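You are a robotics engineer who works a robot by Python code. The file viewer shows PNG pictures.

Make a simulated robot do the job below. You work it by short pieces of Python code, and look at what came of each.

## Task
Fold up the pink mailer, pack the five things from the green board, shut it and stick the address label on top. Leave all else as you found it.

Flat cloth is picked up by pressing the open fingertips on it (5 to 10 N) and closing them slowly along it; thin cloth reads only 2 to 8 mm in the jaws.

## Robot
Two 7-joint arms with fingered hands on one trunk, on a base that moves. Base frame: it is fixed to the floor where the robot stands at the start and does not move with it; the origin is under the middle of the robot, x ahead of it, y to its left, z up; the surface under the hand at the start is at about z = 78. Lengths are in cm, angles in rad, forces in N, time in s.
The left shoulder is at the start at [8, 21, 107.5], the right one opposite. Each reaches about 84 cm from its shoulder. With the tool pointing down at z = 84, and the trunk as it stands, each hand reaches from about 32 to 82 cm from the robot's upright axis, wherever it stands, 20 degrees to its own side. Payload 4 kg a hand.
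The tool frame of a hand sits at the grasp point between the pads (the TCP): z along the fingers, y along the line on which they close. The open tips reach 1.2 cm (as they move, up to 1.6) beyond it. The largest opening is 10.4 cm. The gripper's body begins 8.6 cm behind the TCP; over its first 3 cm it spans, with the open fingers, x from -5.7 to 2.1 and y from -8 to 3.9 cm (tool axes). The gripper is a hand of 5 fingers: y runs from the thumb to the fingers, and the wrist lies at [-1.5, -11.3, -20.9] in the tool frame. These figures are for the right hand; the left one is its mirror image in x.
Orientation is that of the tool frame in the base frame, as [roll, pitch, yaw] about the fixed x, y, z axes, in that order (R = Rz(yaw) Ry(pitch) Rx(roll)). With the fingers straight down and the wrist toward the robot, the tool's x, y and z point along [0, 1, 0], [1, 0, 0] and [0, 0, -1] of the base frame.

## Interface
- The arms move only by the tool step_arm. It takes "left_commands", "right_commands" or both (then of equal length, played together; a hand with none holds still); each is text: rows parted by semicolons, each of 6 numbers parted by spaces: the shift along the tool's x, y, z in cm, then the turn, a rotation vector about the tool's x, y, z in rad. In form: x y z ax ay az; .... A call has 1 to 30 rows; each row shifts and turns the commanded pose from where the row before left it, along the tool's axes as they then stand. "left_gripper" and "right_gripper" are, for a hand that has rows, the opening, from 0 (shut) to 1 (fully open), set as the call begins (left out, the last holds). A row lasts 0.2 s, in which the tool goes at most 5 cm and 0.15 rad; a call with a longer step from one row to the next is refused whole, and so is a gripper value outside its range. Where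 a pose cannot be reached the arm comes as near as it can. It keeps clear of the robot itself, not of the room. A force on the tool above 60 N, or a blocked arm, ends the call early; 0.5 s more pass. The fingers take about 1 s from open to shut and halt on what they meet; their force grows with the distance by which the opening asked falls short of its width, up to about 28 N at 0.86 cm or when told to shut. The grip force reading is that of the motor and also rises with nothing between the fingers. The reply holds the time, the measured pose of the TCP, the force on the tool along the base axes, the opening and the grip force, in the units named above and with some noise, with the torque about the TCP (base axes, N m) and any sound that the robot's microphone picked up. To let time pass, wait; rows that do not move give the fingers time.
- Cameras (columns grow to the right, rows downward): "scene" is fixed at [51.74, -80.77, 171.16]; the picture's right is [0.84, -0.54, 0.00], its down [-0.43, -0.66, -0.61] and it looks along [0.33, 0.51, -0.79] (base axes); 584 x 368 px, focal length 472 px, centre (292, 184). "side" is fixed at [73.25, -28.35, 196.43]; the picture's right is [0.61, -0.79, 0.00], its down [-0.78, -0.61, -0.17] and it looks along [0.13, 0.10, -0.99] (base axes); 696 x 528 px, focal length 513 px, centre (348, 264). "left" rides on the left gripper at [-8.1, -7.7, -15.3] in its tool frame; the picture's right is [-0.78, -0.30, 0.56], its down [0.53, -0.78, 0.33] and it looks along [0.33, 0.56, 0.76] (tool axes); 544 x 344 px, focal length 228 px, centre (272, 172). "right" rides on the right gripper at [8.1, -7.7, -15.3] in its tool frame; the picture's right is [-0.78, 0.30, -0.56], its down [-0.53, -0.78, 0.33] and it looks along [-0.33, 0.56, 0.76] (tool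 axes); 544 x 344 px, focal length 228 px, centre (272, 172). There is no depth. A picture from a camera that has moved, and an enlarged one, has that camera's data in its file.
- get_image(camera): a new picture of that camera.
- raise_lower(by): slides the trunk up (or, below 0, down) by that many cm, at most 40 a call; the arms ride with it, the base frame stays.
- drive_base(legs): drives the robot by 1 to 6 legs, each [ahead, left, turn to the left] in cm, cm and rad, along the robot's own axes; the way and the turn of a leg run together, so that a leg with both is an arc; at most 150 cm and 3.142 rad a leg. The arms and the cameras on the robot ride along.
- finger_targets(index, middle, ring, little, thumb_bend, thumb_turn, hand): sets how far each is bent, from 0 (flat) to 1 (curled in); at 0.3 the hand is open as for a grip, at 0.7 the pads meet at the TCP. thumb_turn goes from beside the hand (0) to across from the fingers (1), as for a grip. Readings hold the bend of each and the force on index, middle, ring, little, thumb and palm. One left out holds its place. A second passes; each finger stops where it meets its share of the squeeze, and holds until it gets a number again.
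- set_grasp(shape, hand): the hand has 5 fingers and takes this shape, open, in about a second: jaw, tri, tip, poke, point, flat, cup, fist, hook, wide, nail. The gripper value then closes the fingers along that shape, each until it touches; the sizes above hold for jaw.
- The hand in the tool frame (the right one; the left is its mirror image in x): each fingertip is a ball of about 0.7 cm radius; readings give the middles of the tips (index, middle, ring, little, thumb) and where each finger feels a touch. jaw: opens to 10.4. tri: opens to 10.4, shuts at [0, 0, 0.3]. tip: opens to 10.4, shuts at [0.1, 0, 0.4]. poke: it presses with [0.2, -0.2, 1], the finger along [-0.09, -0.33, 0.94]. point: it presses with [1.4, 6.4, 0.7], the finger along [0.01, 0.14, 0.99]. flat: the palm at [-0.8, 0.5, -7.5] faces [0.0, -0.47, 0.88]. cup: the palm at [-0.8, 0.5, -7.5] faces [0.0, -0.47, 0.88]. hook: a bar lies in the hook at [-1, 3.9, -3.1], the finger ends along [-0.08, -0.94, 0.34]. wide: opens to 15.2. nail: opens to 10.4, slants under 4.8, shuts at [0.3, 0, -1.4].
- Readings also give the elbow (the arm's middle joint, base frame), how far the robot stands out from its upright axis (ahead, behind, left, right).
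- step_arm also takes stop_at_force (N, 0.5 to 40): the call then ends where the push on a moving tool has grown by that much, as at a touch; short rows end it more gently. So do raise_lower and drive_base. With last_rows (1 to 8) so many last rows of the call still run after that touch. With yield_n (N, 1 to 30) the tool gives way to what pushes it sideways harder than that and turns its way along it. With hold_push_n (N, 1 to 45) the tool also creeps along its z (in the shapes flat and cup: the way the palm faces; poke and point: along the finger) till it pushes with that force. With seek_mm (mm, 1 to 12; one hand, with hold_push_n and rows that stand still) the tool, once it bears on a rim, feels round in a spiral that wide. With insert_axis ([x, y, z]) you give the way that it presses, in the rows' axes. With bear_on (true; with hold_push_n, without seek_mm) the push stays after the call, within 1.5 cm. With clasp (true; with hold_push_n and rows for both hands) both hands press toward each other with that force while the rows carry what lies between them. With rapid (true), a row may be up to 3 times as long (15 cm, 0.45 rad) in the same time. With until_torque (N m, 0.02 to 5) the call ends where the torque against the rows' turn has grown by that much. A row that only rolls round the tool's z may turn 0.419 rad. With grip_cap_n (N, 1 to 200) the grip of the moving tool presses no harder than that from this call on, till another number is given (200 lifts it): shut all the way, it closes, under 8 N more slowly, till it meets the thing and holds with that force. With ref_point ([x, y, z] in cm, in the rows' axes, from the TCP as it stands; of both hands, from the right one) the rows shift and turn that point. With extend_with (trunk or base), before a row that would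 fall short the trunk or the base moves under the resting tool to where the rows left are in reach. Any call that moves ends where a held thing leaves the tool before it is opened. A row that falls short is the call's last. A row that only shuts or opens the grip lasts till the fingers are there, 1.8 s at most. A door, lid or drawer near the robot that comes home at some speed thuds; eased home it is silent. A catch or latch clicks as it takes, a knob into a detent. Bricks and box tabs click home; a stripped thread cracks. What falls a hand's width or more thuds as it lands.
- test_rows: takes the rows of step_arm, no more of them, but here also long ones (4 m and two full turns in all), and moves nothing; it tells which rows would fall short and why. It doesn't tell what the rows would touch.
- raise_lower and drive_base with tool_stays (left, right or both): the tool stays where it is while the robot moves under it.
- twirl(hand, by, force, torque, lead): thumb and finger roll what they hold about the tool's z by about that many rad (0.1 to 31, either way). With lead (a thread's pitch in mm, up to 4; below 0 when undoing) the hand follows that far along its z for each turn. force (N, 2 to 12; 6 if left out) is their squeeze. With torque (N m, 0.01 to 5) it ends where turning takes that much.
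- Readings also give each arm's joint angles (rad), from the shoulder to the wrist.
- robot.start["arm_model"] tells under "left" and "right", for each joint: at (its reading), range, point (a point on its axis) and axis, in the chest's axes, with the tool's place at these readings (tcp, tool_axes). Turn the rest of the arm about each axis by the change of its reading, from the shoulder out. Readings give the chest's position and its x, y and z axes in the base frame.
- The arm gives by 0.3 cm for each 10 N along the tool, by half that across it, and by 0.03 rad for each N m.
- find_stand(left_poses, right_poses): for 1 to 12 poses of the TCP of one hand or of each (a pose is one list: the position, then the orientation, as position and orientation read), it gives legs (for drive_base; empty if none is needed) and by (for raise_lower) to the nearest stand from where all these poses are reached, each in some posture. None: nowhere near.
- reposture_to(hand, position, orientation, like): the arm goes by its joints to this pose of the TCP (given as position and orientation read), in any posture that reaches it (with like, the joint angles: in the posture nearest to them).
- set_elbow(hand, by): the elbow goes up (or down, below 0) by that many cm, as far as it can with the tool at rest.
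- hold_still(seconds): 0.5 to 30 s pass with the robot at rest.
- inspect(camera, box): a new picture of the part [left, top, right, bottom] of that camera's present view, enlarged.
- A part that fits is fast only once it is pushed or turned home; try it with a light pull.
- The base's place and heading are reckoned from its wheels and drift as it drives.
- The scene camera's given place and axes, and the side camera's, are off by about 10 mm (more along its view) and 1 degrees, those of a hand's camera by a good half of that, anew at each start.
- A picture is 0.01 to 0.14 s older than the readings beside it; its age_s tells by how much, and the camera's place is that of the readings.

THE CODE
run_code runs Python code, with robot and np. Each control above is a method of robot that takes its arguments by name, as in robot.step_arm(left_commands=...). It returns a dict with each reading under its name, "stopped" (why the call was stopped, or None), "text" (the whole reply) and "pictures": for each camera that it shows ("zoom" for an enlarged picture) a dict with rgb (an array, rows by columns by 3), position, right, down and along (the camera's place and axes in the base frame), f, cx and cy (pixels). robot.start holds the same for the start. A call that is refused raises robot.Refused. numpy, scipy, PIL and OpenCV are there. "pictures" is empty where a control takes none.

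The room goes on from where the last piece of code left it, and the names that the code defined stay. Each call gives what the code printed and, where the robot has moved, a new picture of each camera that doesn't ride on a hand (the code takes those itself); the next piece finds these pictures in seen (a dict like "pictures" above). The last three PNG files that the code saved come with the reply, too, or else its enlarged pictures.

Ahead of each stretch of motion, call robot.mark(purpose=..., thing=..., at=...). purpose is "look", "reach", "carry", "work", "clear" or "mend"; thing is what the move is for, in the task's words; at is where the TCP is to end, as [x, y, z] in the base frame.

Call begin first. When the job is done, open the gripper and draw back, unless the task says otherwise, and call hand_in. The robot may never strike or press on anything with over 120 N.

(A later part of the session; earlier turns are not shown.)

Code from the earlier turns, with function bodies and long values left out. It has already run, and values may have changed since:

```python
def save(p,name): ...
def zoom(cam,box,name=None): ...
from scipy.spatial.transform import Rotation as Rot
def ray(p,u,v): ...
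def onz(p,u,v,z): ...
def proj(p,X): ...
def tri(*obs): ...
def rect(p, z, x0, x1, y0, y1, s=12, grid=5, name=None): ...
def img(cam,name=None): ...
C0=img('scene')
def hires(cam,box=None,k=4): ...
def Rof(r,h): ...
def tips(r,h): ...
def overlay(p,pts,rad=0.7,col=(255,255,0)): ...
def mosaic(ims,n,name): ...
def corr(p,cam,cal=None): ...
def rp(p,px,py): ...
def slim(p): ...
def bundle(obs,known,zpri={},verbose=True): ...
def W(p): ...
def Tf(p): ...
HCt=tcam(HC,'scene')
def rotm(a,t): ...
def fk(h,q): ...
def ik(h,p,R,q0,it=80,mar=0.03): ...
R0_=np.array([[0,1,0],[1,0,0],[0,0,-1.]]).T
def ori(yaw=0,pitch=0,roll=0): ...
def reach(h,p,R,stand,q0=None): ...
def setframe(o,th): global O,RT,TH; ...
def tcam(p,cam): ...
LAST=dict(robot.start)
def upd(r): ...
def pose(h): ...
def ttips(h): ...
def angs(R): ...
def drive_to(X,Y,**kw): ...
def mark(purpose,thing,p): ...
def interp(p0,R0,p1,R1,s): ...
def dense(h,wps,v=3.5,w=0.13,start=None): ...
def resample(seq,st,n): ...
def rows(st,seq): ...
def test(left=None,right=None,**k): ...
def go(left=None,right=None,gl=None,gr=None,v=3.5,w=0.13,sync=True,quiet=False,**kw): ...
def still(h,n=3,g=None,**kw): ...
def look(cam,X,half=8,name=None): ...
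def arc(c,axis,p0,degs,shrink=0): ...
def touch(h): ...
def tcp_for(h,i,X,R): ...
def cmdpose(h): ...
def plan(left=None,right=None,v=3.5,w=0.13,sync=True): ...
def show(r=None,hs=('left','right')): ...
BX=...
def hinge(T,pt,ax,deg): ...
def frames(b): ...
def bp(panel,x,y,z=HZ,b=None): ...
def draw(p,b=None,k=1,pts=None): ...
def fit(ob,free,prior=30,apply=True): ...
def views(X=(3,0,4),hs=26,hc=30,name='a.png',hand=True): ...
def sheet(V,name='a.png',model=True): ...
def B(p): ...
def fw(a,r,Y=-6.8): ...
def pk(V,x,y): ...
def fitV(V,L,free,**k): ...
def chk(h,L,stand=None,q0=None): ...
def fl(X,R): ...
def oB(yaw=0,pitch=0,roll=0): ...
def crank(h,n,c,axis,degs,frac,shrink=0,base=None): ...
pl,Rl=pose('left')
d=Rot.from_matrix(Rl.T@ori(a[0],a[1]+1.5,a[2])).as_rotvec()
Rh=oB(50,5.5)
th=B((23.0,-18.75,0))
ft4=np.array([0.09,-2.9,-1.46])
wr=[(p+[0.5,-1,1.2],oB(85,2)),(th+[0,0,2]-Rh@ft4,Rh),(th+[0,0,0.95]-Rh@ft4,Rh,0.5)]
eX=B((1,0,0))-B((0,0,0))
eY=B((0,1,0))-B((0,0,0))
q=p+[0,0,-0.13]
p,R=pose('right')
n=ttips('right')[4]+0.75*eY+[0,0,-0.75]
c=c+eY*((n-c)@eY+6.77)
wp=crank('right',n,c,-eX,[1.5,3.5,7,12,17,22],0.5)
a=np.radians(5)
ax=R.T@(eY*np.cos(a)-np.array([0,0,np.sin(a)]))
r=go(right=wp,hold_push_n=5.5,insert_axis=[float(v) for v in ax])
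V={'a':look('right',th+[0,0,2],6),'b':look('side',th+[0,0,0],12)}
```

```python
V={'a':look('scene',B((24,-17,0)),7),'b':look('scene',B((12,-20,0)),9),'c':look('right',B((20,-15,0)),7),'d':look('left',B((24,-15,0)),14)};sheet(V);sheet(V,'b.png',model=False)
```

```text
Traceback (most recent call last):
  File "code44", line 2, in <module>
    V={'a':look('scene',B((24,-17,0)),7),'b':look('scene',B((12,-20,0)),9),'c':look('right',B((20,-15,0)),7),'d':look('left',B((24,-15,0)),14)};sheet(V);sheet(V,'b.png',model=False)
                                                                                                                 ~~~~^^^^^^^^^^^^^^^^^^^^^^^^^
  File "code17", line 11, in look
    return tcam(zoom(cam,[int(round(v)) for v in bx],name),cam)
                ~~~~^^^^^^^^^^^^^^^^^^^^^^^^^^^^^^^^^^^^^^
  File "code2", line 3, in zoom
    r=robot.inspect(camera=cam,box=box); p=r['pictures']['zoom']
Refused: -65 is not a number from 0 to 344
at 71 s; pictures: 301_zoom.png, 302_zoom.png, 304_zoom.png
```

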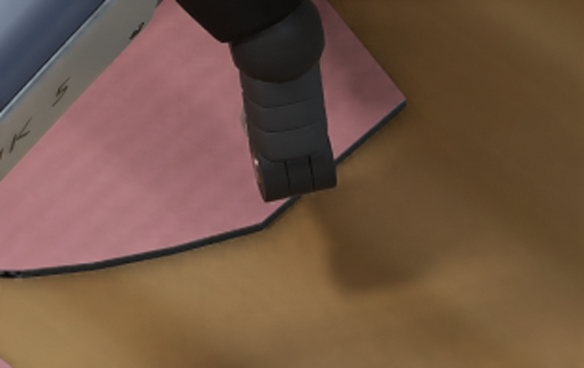

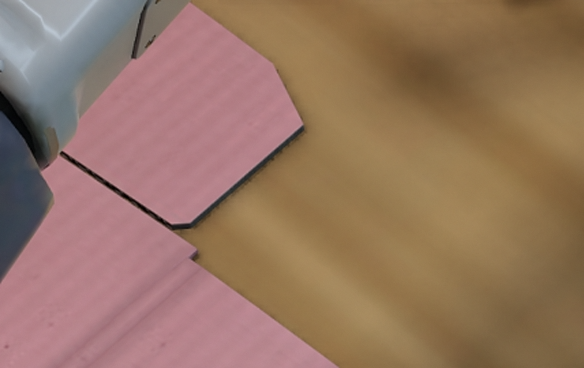

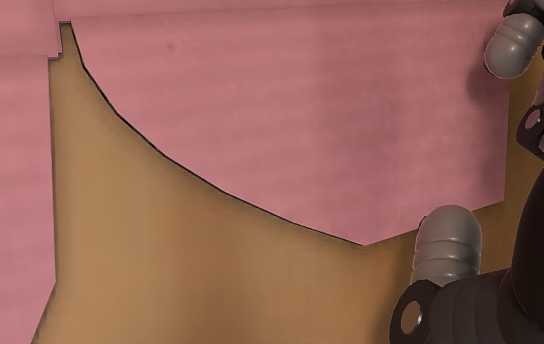

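```python
def bcam(p,b=None):
    T=frames(BX if b is None else b)['base'];q=dict(p);q['position']=(p['position']-T[:3,3])@T[:3,:3]
    for k in('right','down','along'): q[k]=p[k]@T[:3,:3]
    return q
HC4=tcam(hires('scene',[190,60,295,240],k=6),'scene')
A=rect(bcam(HC4),0.25,2,40,-29,-5,s=30,grid=1);Bq=rect(HCt,0.25,2,40,-29,-5,s=30,grid=1)
mosaic([A,Bq],2,'a.png')
```

```text
at 73 s; pictures: a.png
```

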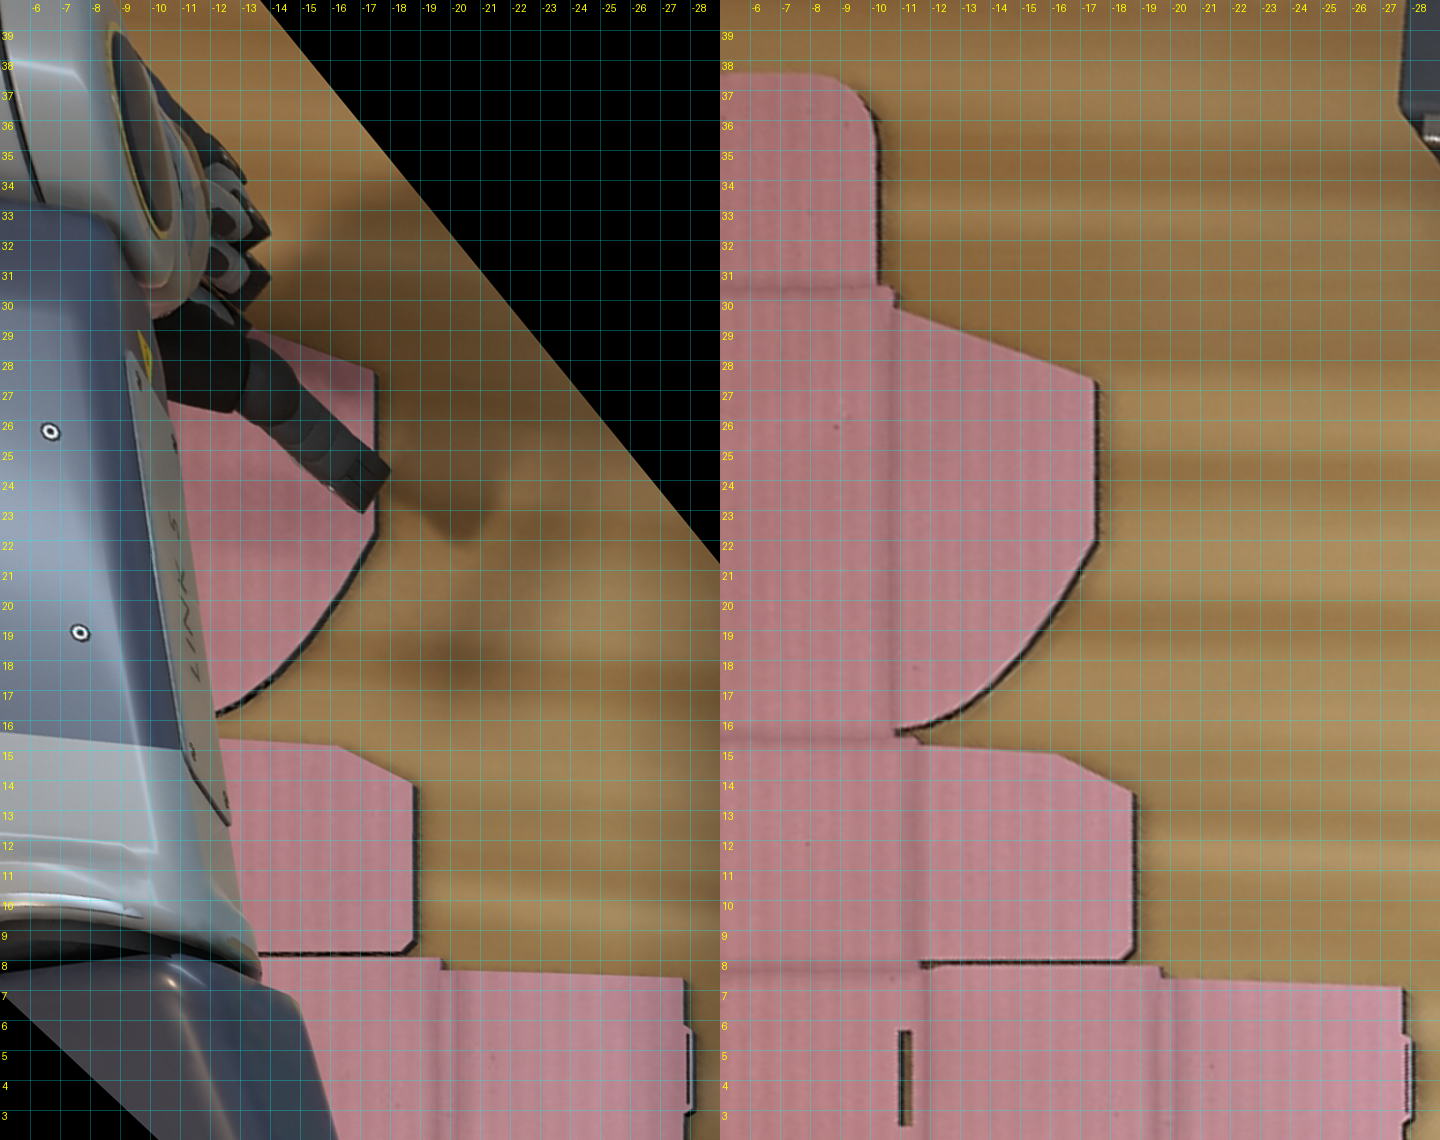

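```python
BX.update(x=0.3,y=0.47,yaw=4.65)
print('leg',onz(tcam(C0,'scene'),134,277,-78))
ftL=np.array([-0.8,10.6,-1.9])
def flL(X,R): return np.array(X)-R@ftL
BT=dict(BX);BT.update(x=-2,y=9.5,yaw=12)
def Bt(p): return bp('base',p[0],p[1],p[2],BT)
chk('left',[('hover',flL((15,37,4),ori(-50,25)),ori(-50,25)),('start',flL(Bt((21.5,17,-1.2)),ori(-55,26)),ori(-55,26)),('up',flL(Bt((21.5,16,4)),ori(-58,26)),ori(-58,26)),('in',flL(Bt((16.5,9,2.5)),ori(-75,24)),ori(-75,24)),('90',flL(Bt((8.7,9,8.7)),ori(-80,20)),ori(-80,20)),('140',flL(Bt((1.7,9,6.4)),ori(-82,15)),ori(-82,15))])
chk('right',[('drag0',B((6,-4,0)),oB(20)),('drag1',Bt((6,-4,0)),ori(32)),('hold',Bt((0,-23.5,1)),ori(27))])
```

```text
leg [-16.17  23.57 -78.  ]
left hover err 0.0 margin 0.45 elb [-22.  39.  18.] wr [-1. 60. 12.] [ 1.13  0.85 -0.6   0.51  1.52 -1.56 -1.88]
left start err 0.0 margin 0.37 elb [-20.  36.  17.] wr [ 1. 55.  6.] [ 0.99  0.78 -0.57  0.41  1.51 -1.5  -2.01]
left up err 0.0 margin 0.47 elb [-21.  38.  17.] wr [ 3. 55. 11.] [ 1.08  0.8  -0.74  0.63  1.62 -1.54 -1.84]
left in err 0.0 margin 0.42 elb [-19.  38.  18.] wr [ 7. 49. 11.] [ 0.99  0.82 -0.96  0.64  1.71 -1.59 -1.92]
left 90 err 0.0 margin 0.42 elb [-27.  42.  20.] wr [ 2. 47. 19.] [ 1.38  0.87 -1.34  1.2   1.83 -1.59 -1.66]
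left 140 err 0.0 margin 0.23 elb [-33.  43.  22.] wr [-4. 45. 19.] [ 1.64  0.93 -1.64  1.46  1.85 -1.48 -1.66]
right drag0 err 0.0 margin 0.75 elb [-27. -23.   9.] wr [-3. -9. 21.] [-0.17  0.15 -0.35  1.75 -0.01 -1.25  0.1 ]
right drag1 err 0.0 margin 0.76 elb [-23. -21.  10.] wr [-4. -0. 21.] [-0.35  0.3  -0.46  1.6  -0.04 -1.25  0.28]
right hold err 0.0 margin 0.57 elb [-34. -23.  10.] wr [ -7. -20.  22.] [ 0.05 -0.07 -0.17  1.99  0.2  -1.32 -0.34]
at 73 s; pictures: none, as the robot has not moved
```

```python
pl,Rl=pose('left');pr,Rr=pose('right')
Rw_=ori(-50,25)
wl=[(pl+[0,0.3,3.5],None),(flL((15,38,4.5),Rw_),Rw_)]
wr=[(pr+[-2,1,2.5],oB(45,0)),(B((7,-4,3)),oB(20))]
mark('mend','pink mailer',wr[-1][0])
r=go(wl,wr,gr=1.0)
r=upd(robot.set_grasp(shape='wide',hand='right'));print(r['right_fingertips'],r['right_width'])
r=upd(robot.set_grasp(shape='flat',hand='left'));show(r);print(r['left_fingertips'],ttips('left'),ttips('right'))
V={'a':look('side',pose('left')[0],20),'b':look('scene',pose('left')[0],20),'c':tcam(img('left'),'left'),'d':tcam(img('right'),'right')};sheet(V)
```

```text
left t=76.1 [ 9.95 45.46 -2.96] ypr [-50.   25.   -1.1] F [-0.6 -0.8  0. ] w 9.76 ff [0.1, 0.0, 0.0, 0.0, 0.1, 0.1] elb [-19.  38.  19.] touch None
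right t=76.1 [ 7.59 -2.91  2.88] ypr [24.5 -0.1 -0.4] F [0.4 0.4 0. ] w 10.36 ff [0.0, 0.0, 0.1, 0.0, 0.0, 0.1] elb [-25. -23.   9.] touch None
[[0.55, 8.15, -1.45], [-1.05, 7.7, -1.11], [-2.75, 7.5, -1.24], [-4.82, 7.09, -3.1], [-0.11, -8.33, -1.55]] 15.09
left t=78.0 [ 9.94 45.45 -2.98] ypr [-50.   25.   -1.1] F [ 0.3 -0.5  0.3] w 0.02 ff [0.0, 0.0, 0.1, 0.0, 0.0, 0.0] elb [-19.  38.  19.] touch None
right t=78.0 [ 7.6  -2.89  2.92] ypr [24.4 -0.3 -0.3] F [-0.5 -0.1  0.6] w 15.18 ff [0.1, 0.0, 0.0, 0.0, 0.1, 0.0] elb [-25. -23.  10.] touch None
[[-1.21, 9.42, -2.1], [1.12, 10.48, -1.7], [3.2, 9.31, -1.98], [5.28, 7.07, -3.0], [-4.57, 5.26, -4.58]] [[13.95 38.85  2.93]
 [16.47 39.46  2.97]
 [17.32 41.69  2.69]
 [17.36 44.91  2.63]
 [ 8.3  40.43  3.48]] [[14.8   0.99  4.33]
 [15.55 -0.45  4.17]
 [16.24 -1.9   4.55]
 [16.6  -3.84  6.71]
 [-0.08 -6.29  4.46]]
at 78 s; pictures: scene, side, a.png
```

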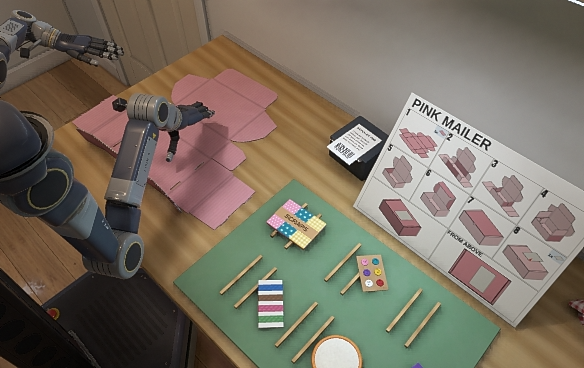

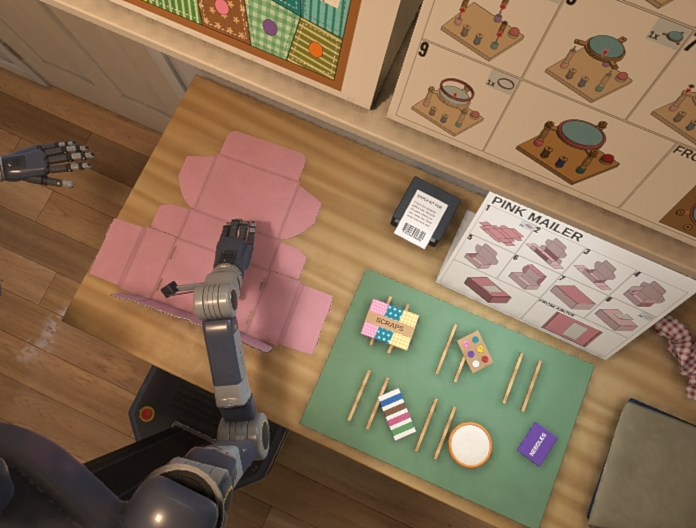

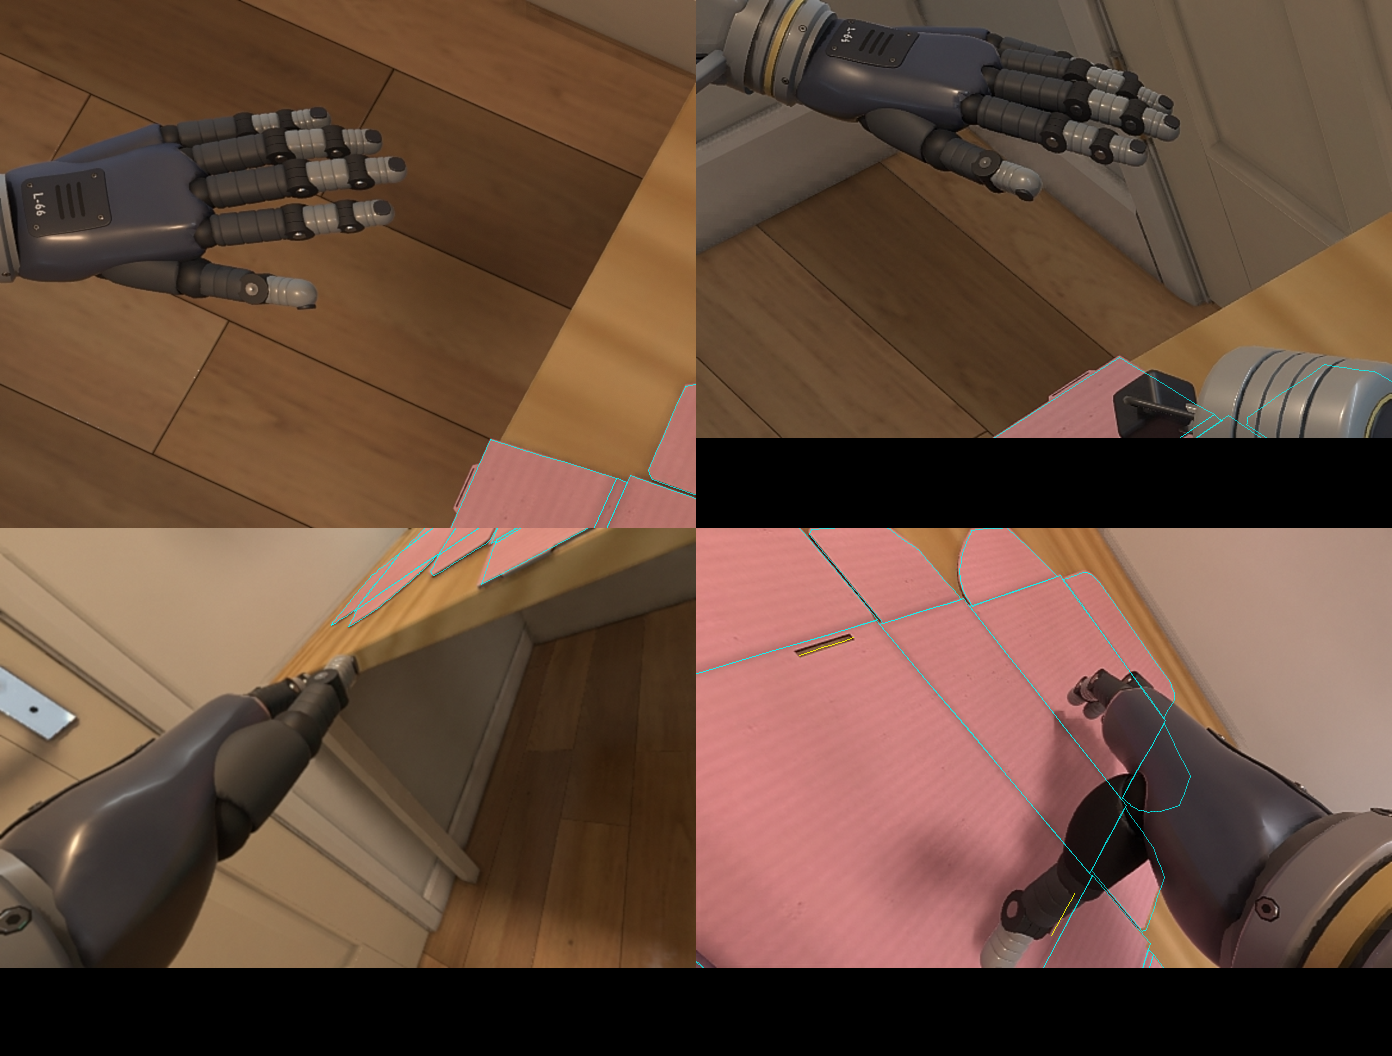

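```python
p,R=pose('right')
mark('reach','pink mailer',(p[0],p[1],-0.3))
r=go(right=[((p[0],p[1],0.1),oB(20,2),1.2)],quiet=True)
r=still('right',4,hold_push_n=7);print(ttips('right'))
```

```text
right t=80.4 [ 7.6  -2.93 -0.47] ypr [24.5  1.3 -0. ] F [-0.1  0.4  5.2] w 15.18 ff [0.0, 0.2, 0.1, 0.1, 5.2, 0.0] elb [-27. -23.   9.] touch [(4, array([-0.07, -6.47,  0.38]))]
[[14.76  0.94  1.16]
 [15.52 -0.49  1.  ]
 [16.2  -1.95  1.37]
 [16.51 -3.93  3.5 ]
 [-0.02 -6.4   0.89]]
at 80 s; pictures: scene, side
```

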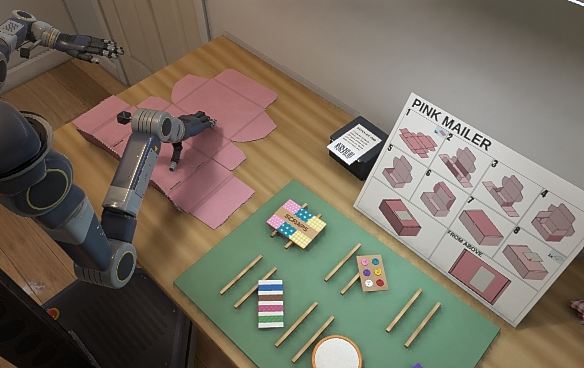

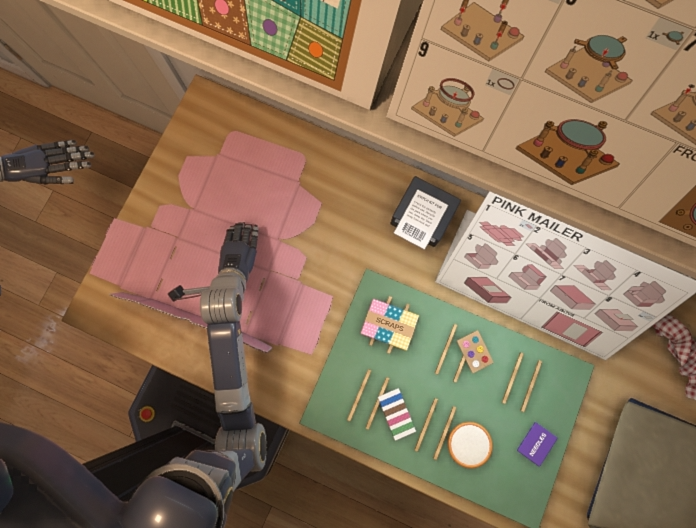

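```python
p,R=pose('right');Tb=frames(BX)['base'];loc=(p-Tb[:3,3])@Tb[:3,:3];q=Bt(loc)
mark('carry','pink mailer',q)
r=go(right=[(p,oB(20,0.4)),(p,None),(p+(q-p)*0.06,None),(q,ori(32,0.4),1.3)],hold_push_n=9)
BX.update(x=-2,y=9.5,yaw=12)
V=views((6,12,2),34,36);sheet(V)
```

```text
right t=83.1 [ 5.79  6.83 -0.36] ypr [32.1  1.1 -0.3] F [ 0.1 -3.3  9.2] w 15.17 ff [0.0, 3.6, 0.0, 0.0, 5.4, 0.0] elb [-23. -21.  10.] touch [(1, array([13.71, 10.71,  0.49])), (4, array([-1.4 ,  2.49,  0.53]))]
at 83 s; pictures: scene, side, a.png
```

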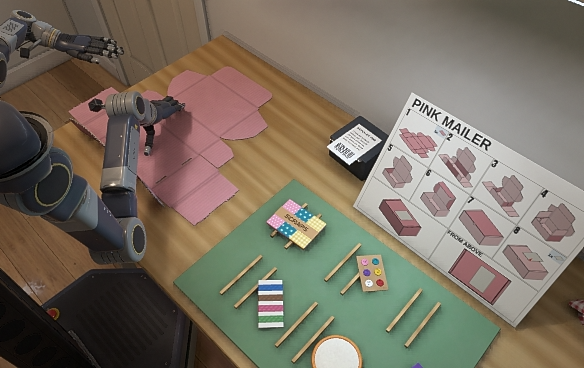

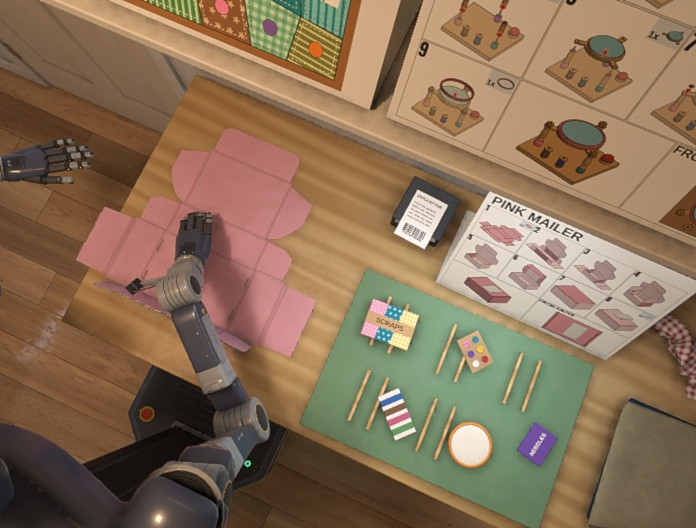

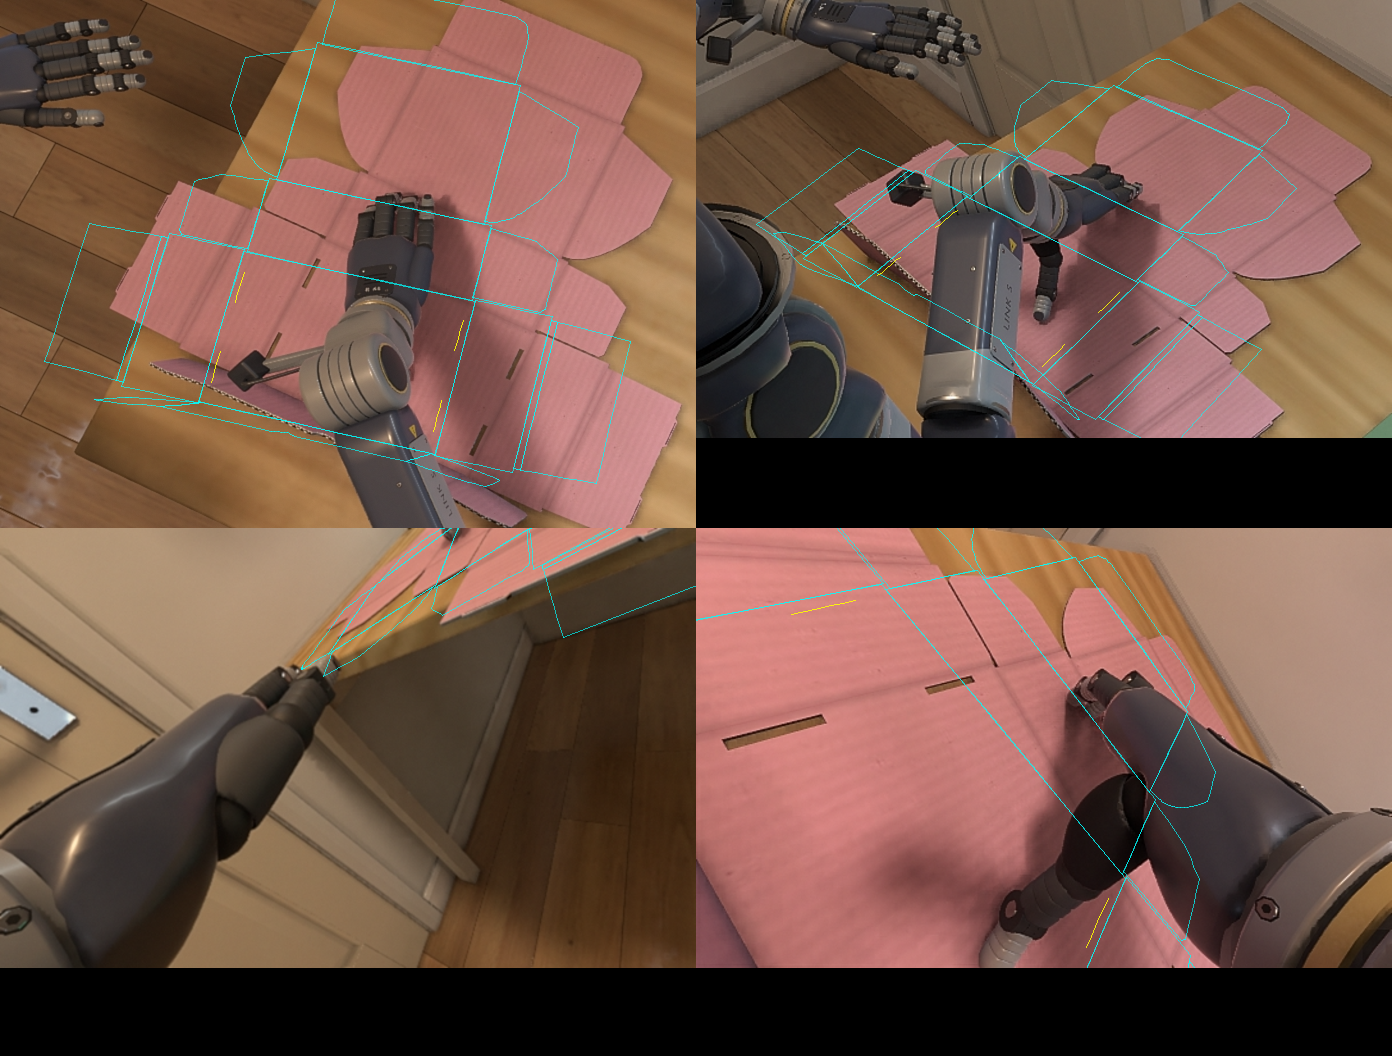

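```python
BX.update(x=-1,y=3.8,yaw=-2)
fitV(V,[(311.5,273,'base',4.05,11.2,.25),(515,364,'base',4.05,-11.2,.25),(478.5,440,'base',-4.05,-11.2,.25),(671,179,'wR',27.3,-17.52,.25),(680,403,'uR',7.08,-27.74,.25),(179,181,'uL',7.08,27.74,.25),(110,308,'uL',-7.08,27.74,.25),(1283,411,'uR',7.08,-27.74,.25),(1360,243,'wR',27.3,-17.52,.25),(1145,336,'base',4.05,-11.2,.25),(1079,384,'base',-4.05,-11.2,.25)],['x','y','yaw'])
sheet(V)
```

```text
{'x': -0.14, 'y': 4.35, 'yaw': 0.51} res(mm) [1.  0.7 0.7 1.  1.4 1.  1.  0.9 0.8 1.  0.2]
at 83 s; pictures: a.png
```

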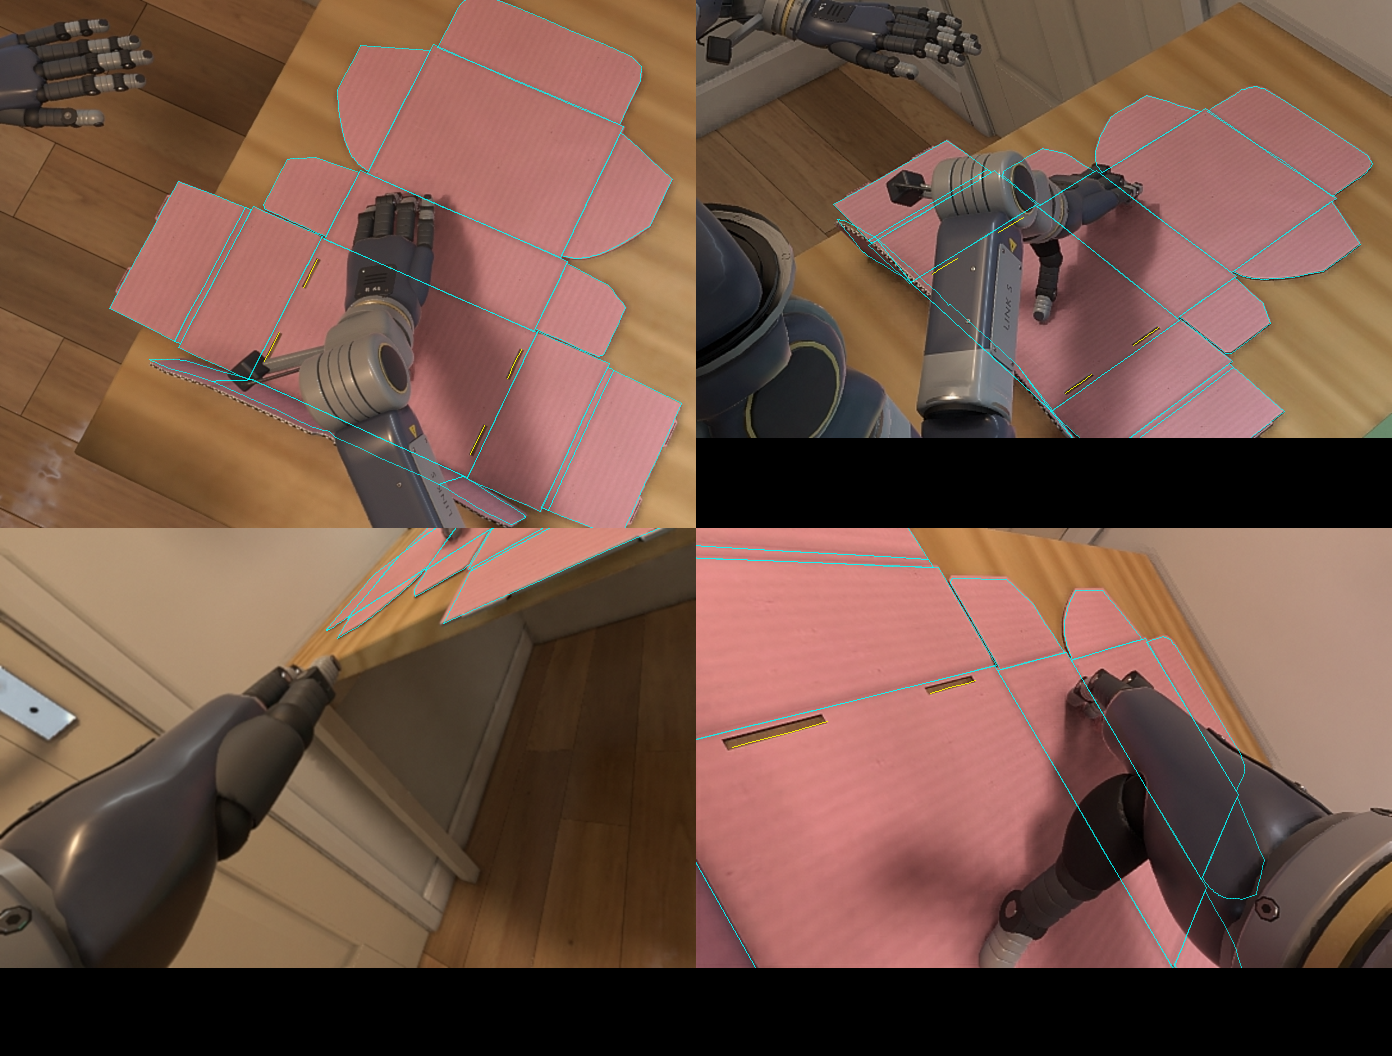

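```python
p,R=pose('right');Rp=oB(2.4,0.9,-13);a=tcp_for('right',4,B((10,-20.2,0)),Rp)
mark('reach','pink mailer',a+[0,0,0.7])
r=go(right=[(p+[0.5,-1,2],None),(a+[0,0,2.2],Rp),(a+[0,0,0.75],Rp,0.8)],quiet=True)
r=still('right',3,hold_push_n=3);print(ttips('right'))
V={'a':look('scene',B((18,-18,0)),14),'b':tcam(img('right'),'right')};sheet(V)
```

```text
right t=86.7 [ 18.48 -15.49  -0.84] ypr [  3.2   0.7 -13. ] F [-0.2 -0.9  3.6] w 15.15 ff [0.7, 0.1, 0.2, 0.1, 3.3, 0.0] elb [-21. -23.  11.] touch [(0, array([ 26.63, -14.13,  -0.04])), (4, array([ 10.13, -15.68,  -0.2 ]))]
[[ 26.67 -14.1    0.62]
 [ 26.78 -15.81   0.79]
 [ 26.84 -17.26   1.47]
 [ 26.39 -18.69   4.  ]
 [ 10.12 -15.75   0.57]]
at 87 s; pictures: scene, side, a.png
```

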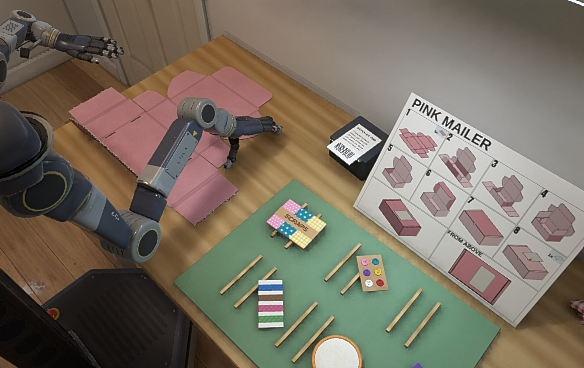

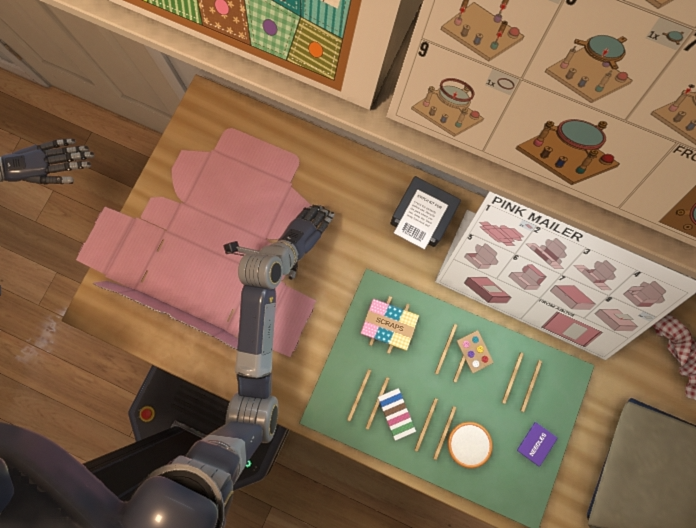

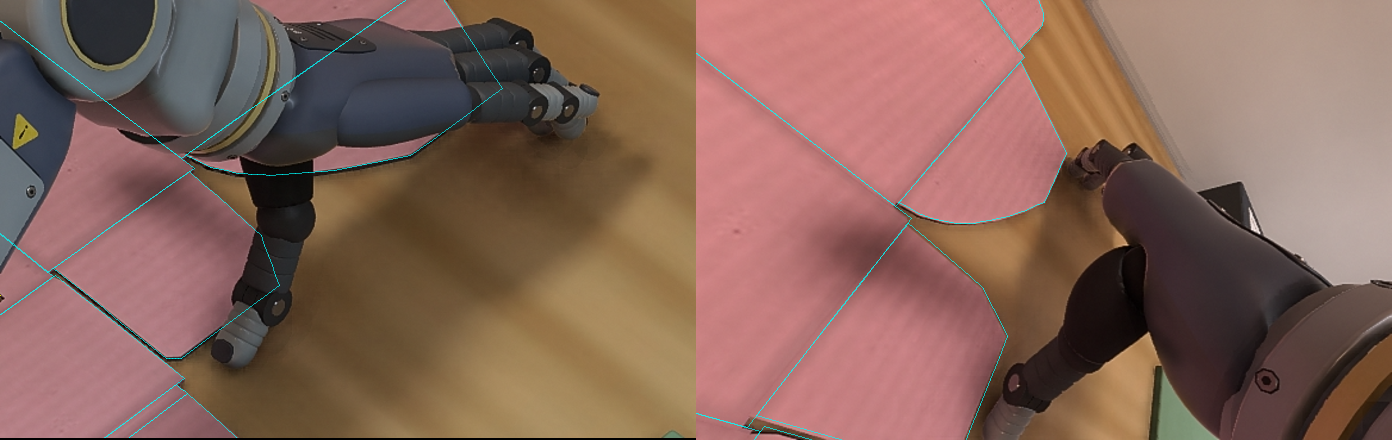

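```python
p,R=pose('right');Tb=frames(BX)['base'];loc=(p-Tb[:3,3])@Tb[:3,:3]+[-0.6,0.65,0];Rloc=Tb[:3,:3].T@R
wr=[]
for s in [0,0.08,0.2,0.35,0.5,0.65,0.8,0.92,1.0]:
    b=dict(BX);b.update(x=BX['x']+s*(-1-BX['x']),y=BX['y']+s*(9.7-BX['y']),yaw=BX['yaw']+s*(12-BX['yaw']));T_=frames(b)['base']
    wr.append((T_[:3,:3]@loc+T_[:3,3],T_[:3,:3]@Rloc))
mark('carry','pink mailer',wr[-1][0])
r=go(right=wr,hold_push_n=2)
BX.update(x=-1,y=9.7,yaw=12)
V=views((6,12,2),34,36);sheet(V)
```

```text
right t=89.0 [20.43 -5.71 -0.86] ypr [ 14.7   0.8 -12.7] F [-0.2 -2.6  6.3] w 15.18 ff [2.4, 0.4, 0.0, 0.0, 4.9, 0.0] elb [-17. -21.  12.] touch [(0, array([28.25, -2.69,  0.02])), (1, array([29.06, -4.04,  0.06])), (4, array([12.12, -7.58, -0.01]))]
at 89 s; pictures: scene, side, a.png
```

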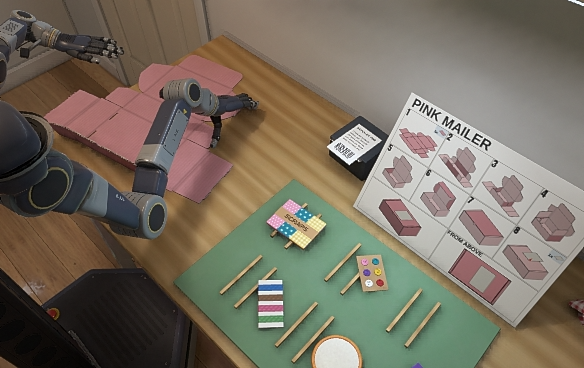

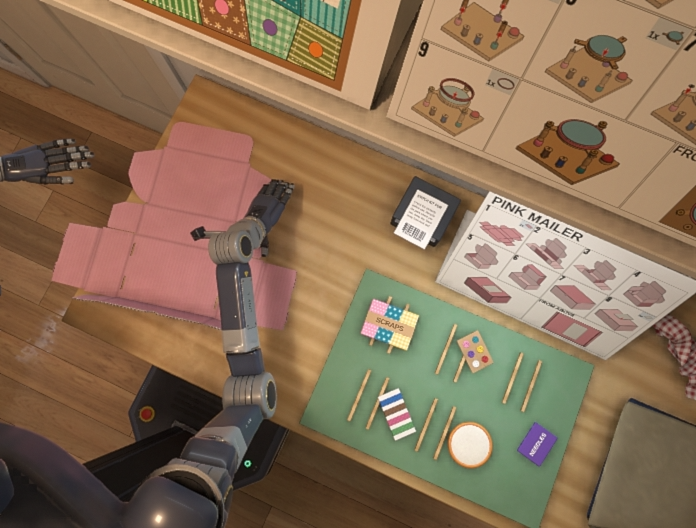

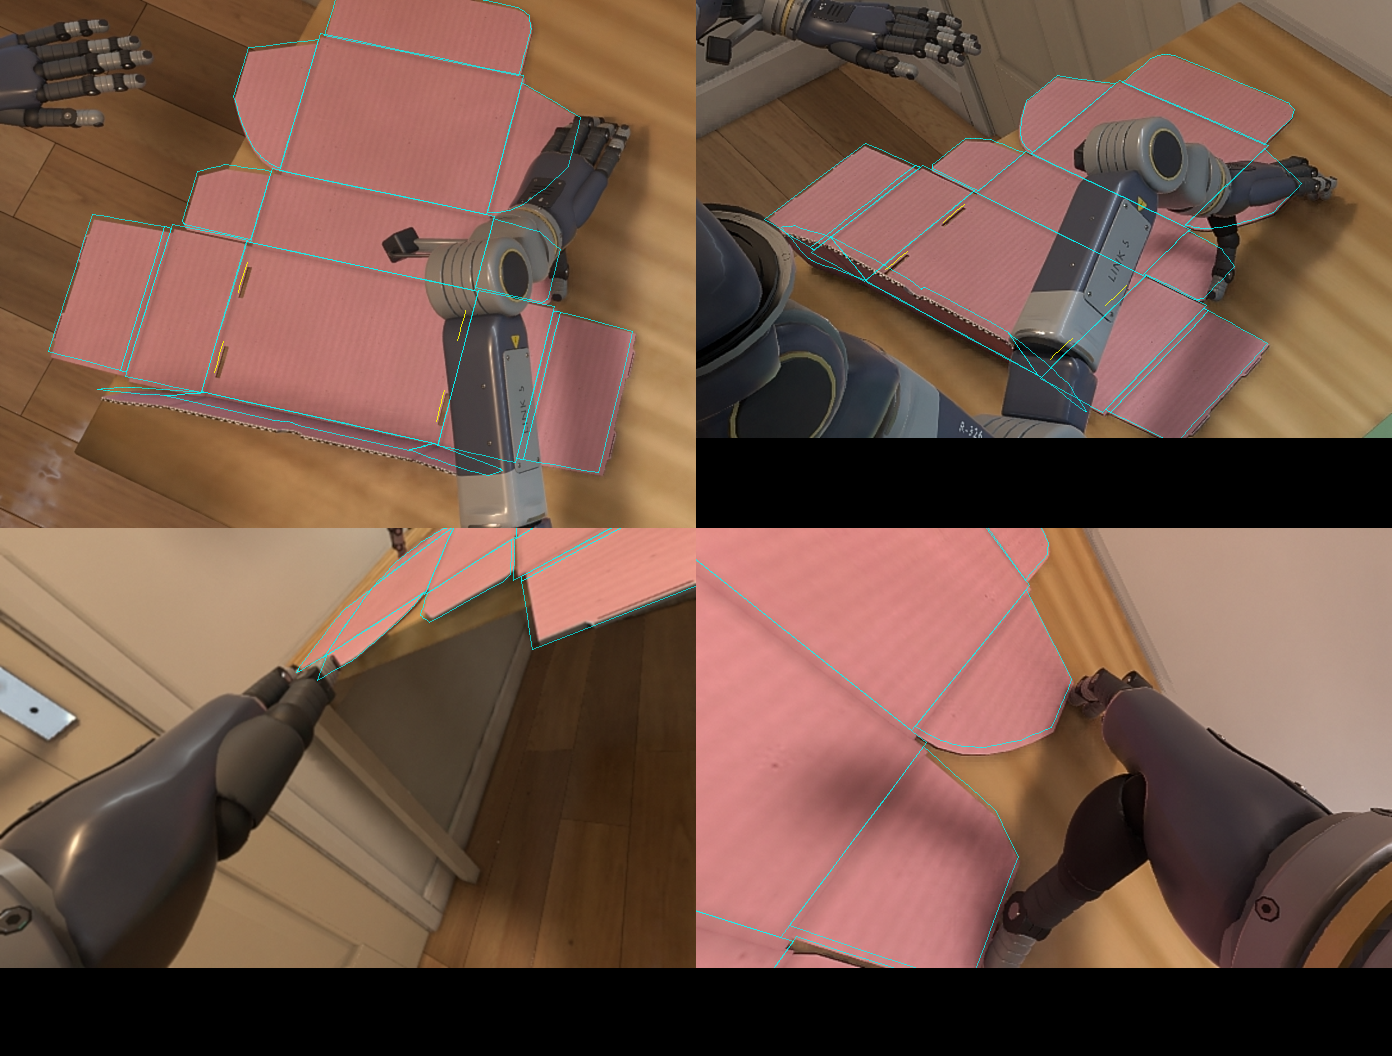

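```python
BX.update(x=-1.3,y=9.55,yaw=12,aF=80)
def ori2(yaw=0,pitch=0,roll=0):
    return Rot.from_euler('z',yaw,degrees=True).as_matrix()@Rot.from_euler('x',roll,degrees=True).as_matrix()@Rot.from_euler('y',-pitch,degrees=True).as_matrix()@R0_
def Bi(p):
    T_=frames(BX)['base'];return (np.asarray(p)-T_[:3,3])@T_[:3,:3]
pr,Rr=pose('right')
wr=[(pr+[-0.3,-1,3],None),(B((0,-23.5,3.2)),oB(15,1.5)),(B((0,-23.5,1.8)),None,0.8)]
Ra=ori2(-55,26,8)
wl=[(tcp_for('left',0,(14.2,34.5,-1.2),Ra),Ra),(tcp_for('left',0,(15.6,29.7,-1.5),Ra),Ra,1.5)]
mark('reach','pink mailer back wall',wl[-1][0])
r=go(wl,wr,gr=0.68)
r=still('right',4,hold_push_n=28,bear_on=True);print(Bi(ttips('right')),ttips('left'),Bi(ttips('left')))
V={'a':look('side',(12,28,0),20),'b':look('scene',(12,28,0),20),'c':tcam(img('left'),'left'),'d':tcam(img('right'),'right')};sheet(V)
```

```text
left t=91.4 [13.15 37.09 -7.69] ypr [-58.4  25.8   8.8] F [ 0.3  0.1 -0.2] w 9.57 ff [0.0, 0.1, 0.0, 0.1, 0.0, 0.0] elb [-20.  33.  14.] touch None
right t=91.4 [  3.44 -13.27   1.55] ypr [27.   1.8 -0.2] F [-0.2 -0.5 -1. ] w 9.79 ff [0.1, 0.0, 0.0, 0.0, 0.0, 0.1] elb [-34. -23.  10.] touch None
right t=92.7 [  3.83 -13.17   1.1 ] ypr [26.8  2.6 -0.7] F [-3.4  0.6 25.9] w 10.34 ff [0.0, 12.0, 0.0, 0.0, 14.8, 0.0] elb [-34. -23.  10.] touch [(1, array([  9.46, -11.26,   0.28])), (4, array([ -1.88, -15.92,   0.21]))]
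[[  5.76 -21.24   1.13]
 [  6.03 -22.93   0.98]
 [  6.78 -24.41   1.37]
 [  6.5  -25.93   3.13]
 [ -5.68 -24.9    0.7 ]] [[15.52 29.63 -1.42]
 [18.06 29.94 -1.14]
 [19.19 32.09 -1.2 ]
 [19.5  35.37 -0.3 ]
 [10.56 31.59 -1.46]] [[20.62 16.14 -1.42]
 [23.18 15.92 -1.14]
 [24.73 17.78 -1.2 ]
 [25.72 20.93 -0.3 ]
 [16.19 19.09 -1.46]]
at 93 s; pictures: scene, side, a.png
```

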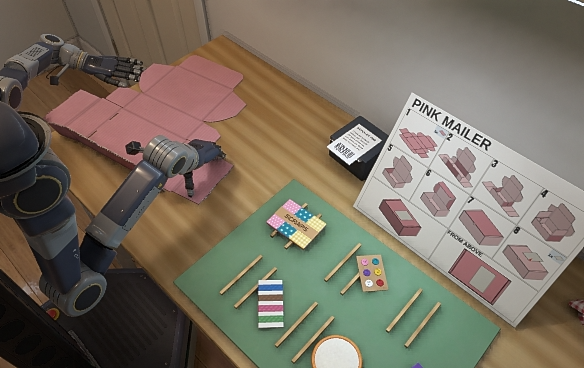

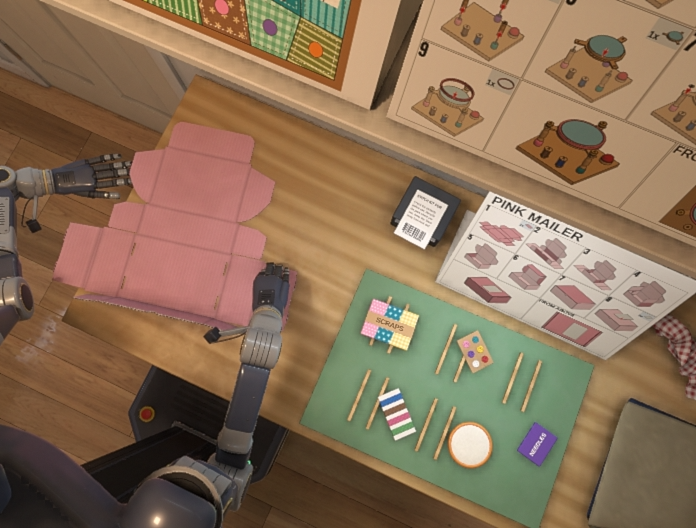

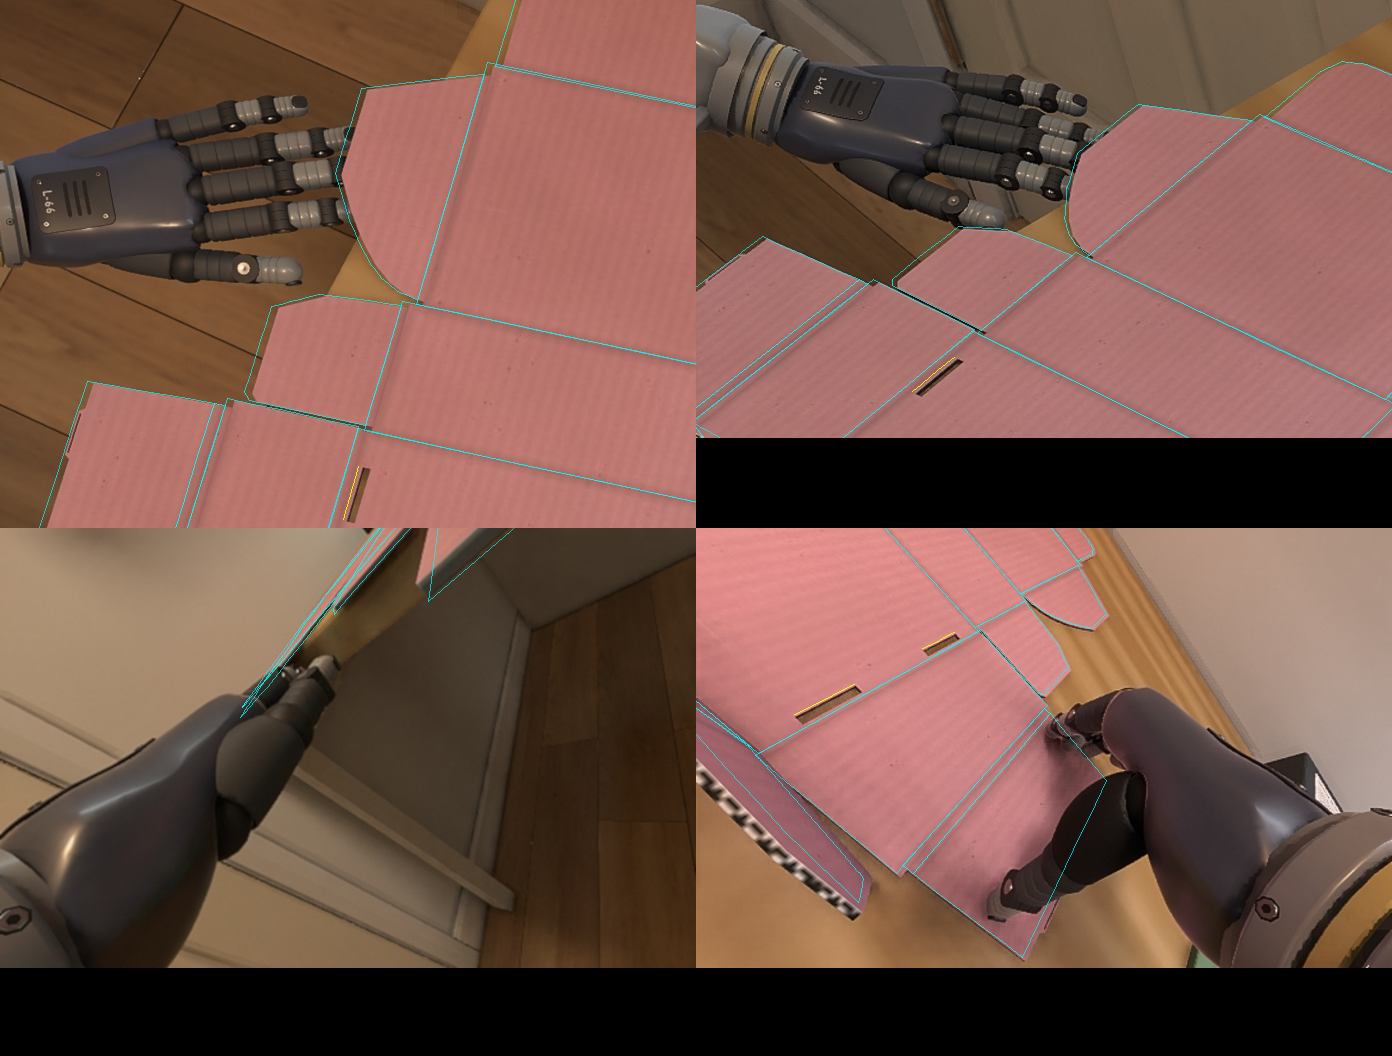

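```python
BX.update(x=-1.35,y=9.3)
def tip_at(h,i,X,R): return (tcp_for(h,i,X,R),R)
wl=[tip_at('left',0,(15.4,29.5,1.1),ori2(-55,26,10))+(1.3,),tip_at('left',0,B((21,14,2.7)),ori2(-57,25,20))+(1.3,),tip_at('left',0,B((21.5,10,3.5)),ori2(-61,24,27))+(1.5,),tip_at('left',4,B((16.0,9.3,3.1)),ori2(-68,24,25))+(1.5,)]
for p,R,_ in wl: print(Bi(p+np.array(LAST['left_fingertips'])@R.T).round(1).tolist(),'cam',Bi(p+R@np.array([-8.1,-7.7,-15.3])).round(1))
test(left=wl)
mark('work','pink mailer back wall',wl[-1][0])
r=go(left=wl);show(None,['right'])
BX['aB']=25;BX['lid']=-8
V={'a':look('side',(12,18,4),26),'b':look('scene',(12,18,4),28),'c':tcam(img('left'),'left'),'d':tcam(img('right'),'right')};sheet(V)
```

```text
[[20.6, 16.3, 1.1], [23.1, 16.0, 1.5], [24.7, 17.9, 1.5], [25.7, 21.0, 2.5], [16.2, 19.3, 1.0]] cam [ 5.5 32.8  3.9]
[[21.0, 14.0, 2.7], [23.4, 13.6, 3.4], [25.0, 15.4, 3.8], [25.9, 18.4, 5.2], [16.7, 17.1, 2.1]] cam [ 6.  30.8  4.5]
[[21.5, 10.0, 3.5], [23.8, 9.4, 4.5], [25.5, 11.1, 5.2], [26.4, 13.9, 6.8], [17.5, 13.4, 2.7]] cam [ 7.5 27.7  4.6]
[[19.6, 5.4, 3.8], [21.8, 4.6, 4.7], [23.7, 6.0, 5.3], [25.0, 8.7, 6.9], [16.0, 9.3, 3.1]] cam [ 7.8 24.6  5.2]
every row is in reach
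left fingertips at the last pose, as now bent (base frame): [[78.4, 28.0, 81.8], [80.9, 28.3, 82.6], [81.9, 30.3, 83.2], [82.0, 33.4, 84.8], [73.7, 30.1, 81.0]]
left t=96.4 [17.13 27.39 -1.23] ypr [-79.2  21.4  27.2] F [ 0.2  0.6 -0.6] w 9.57 ff [0.0, 0.1, 0.0, 0.8, 0.1, 0.0] elb [-21.  30.  12.] touch [(3, array([19.16, 25.82,  8.62]))]
right t=96.4 [  3.64 -13.22   1.11] ypr [26.8  1.9 -0.4] F [-3.8 -0.5 27.9] w 10.74 ff [0.0, 10.5, 0.0, 0.1, 17.3, 0.0] elb [-34. -23.  10.] touch [(1, array([  9.6 , -11.09,   0.16])), (4, array([ -2.36, -16.  ,   0.21]))]
at 96 s; pictures: scene, side, a.png
```

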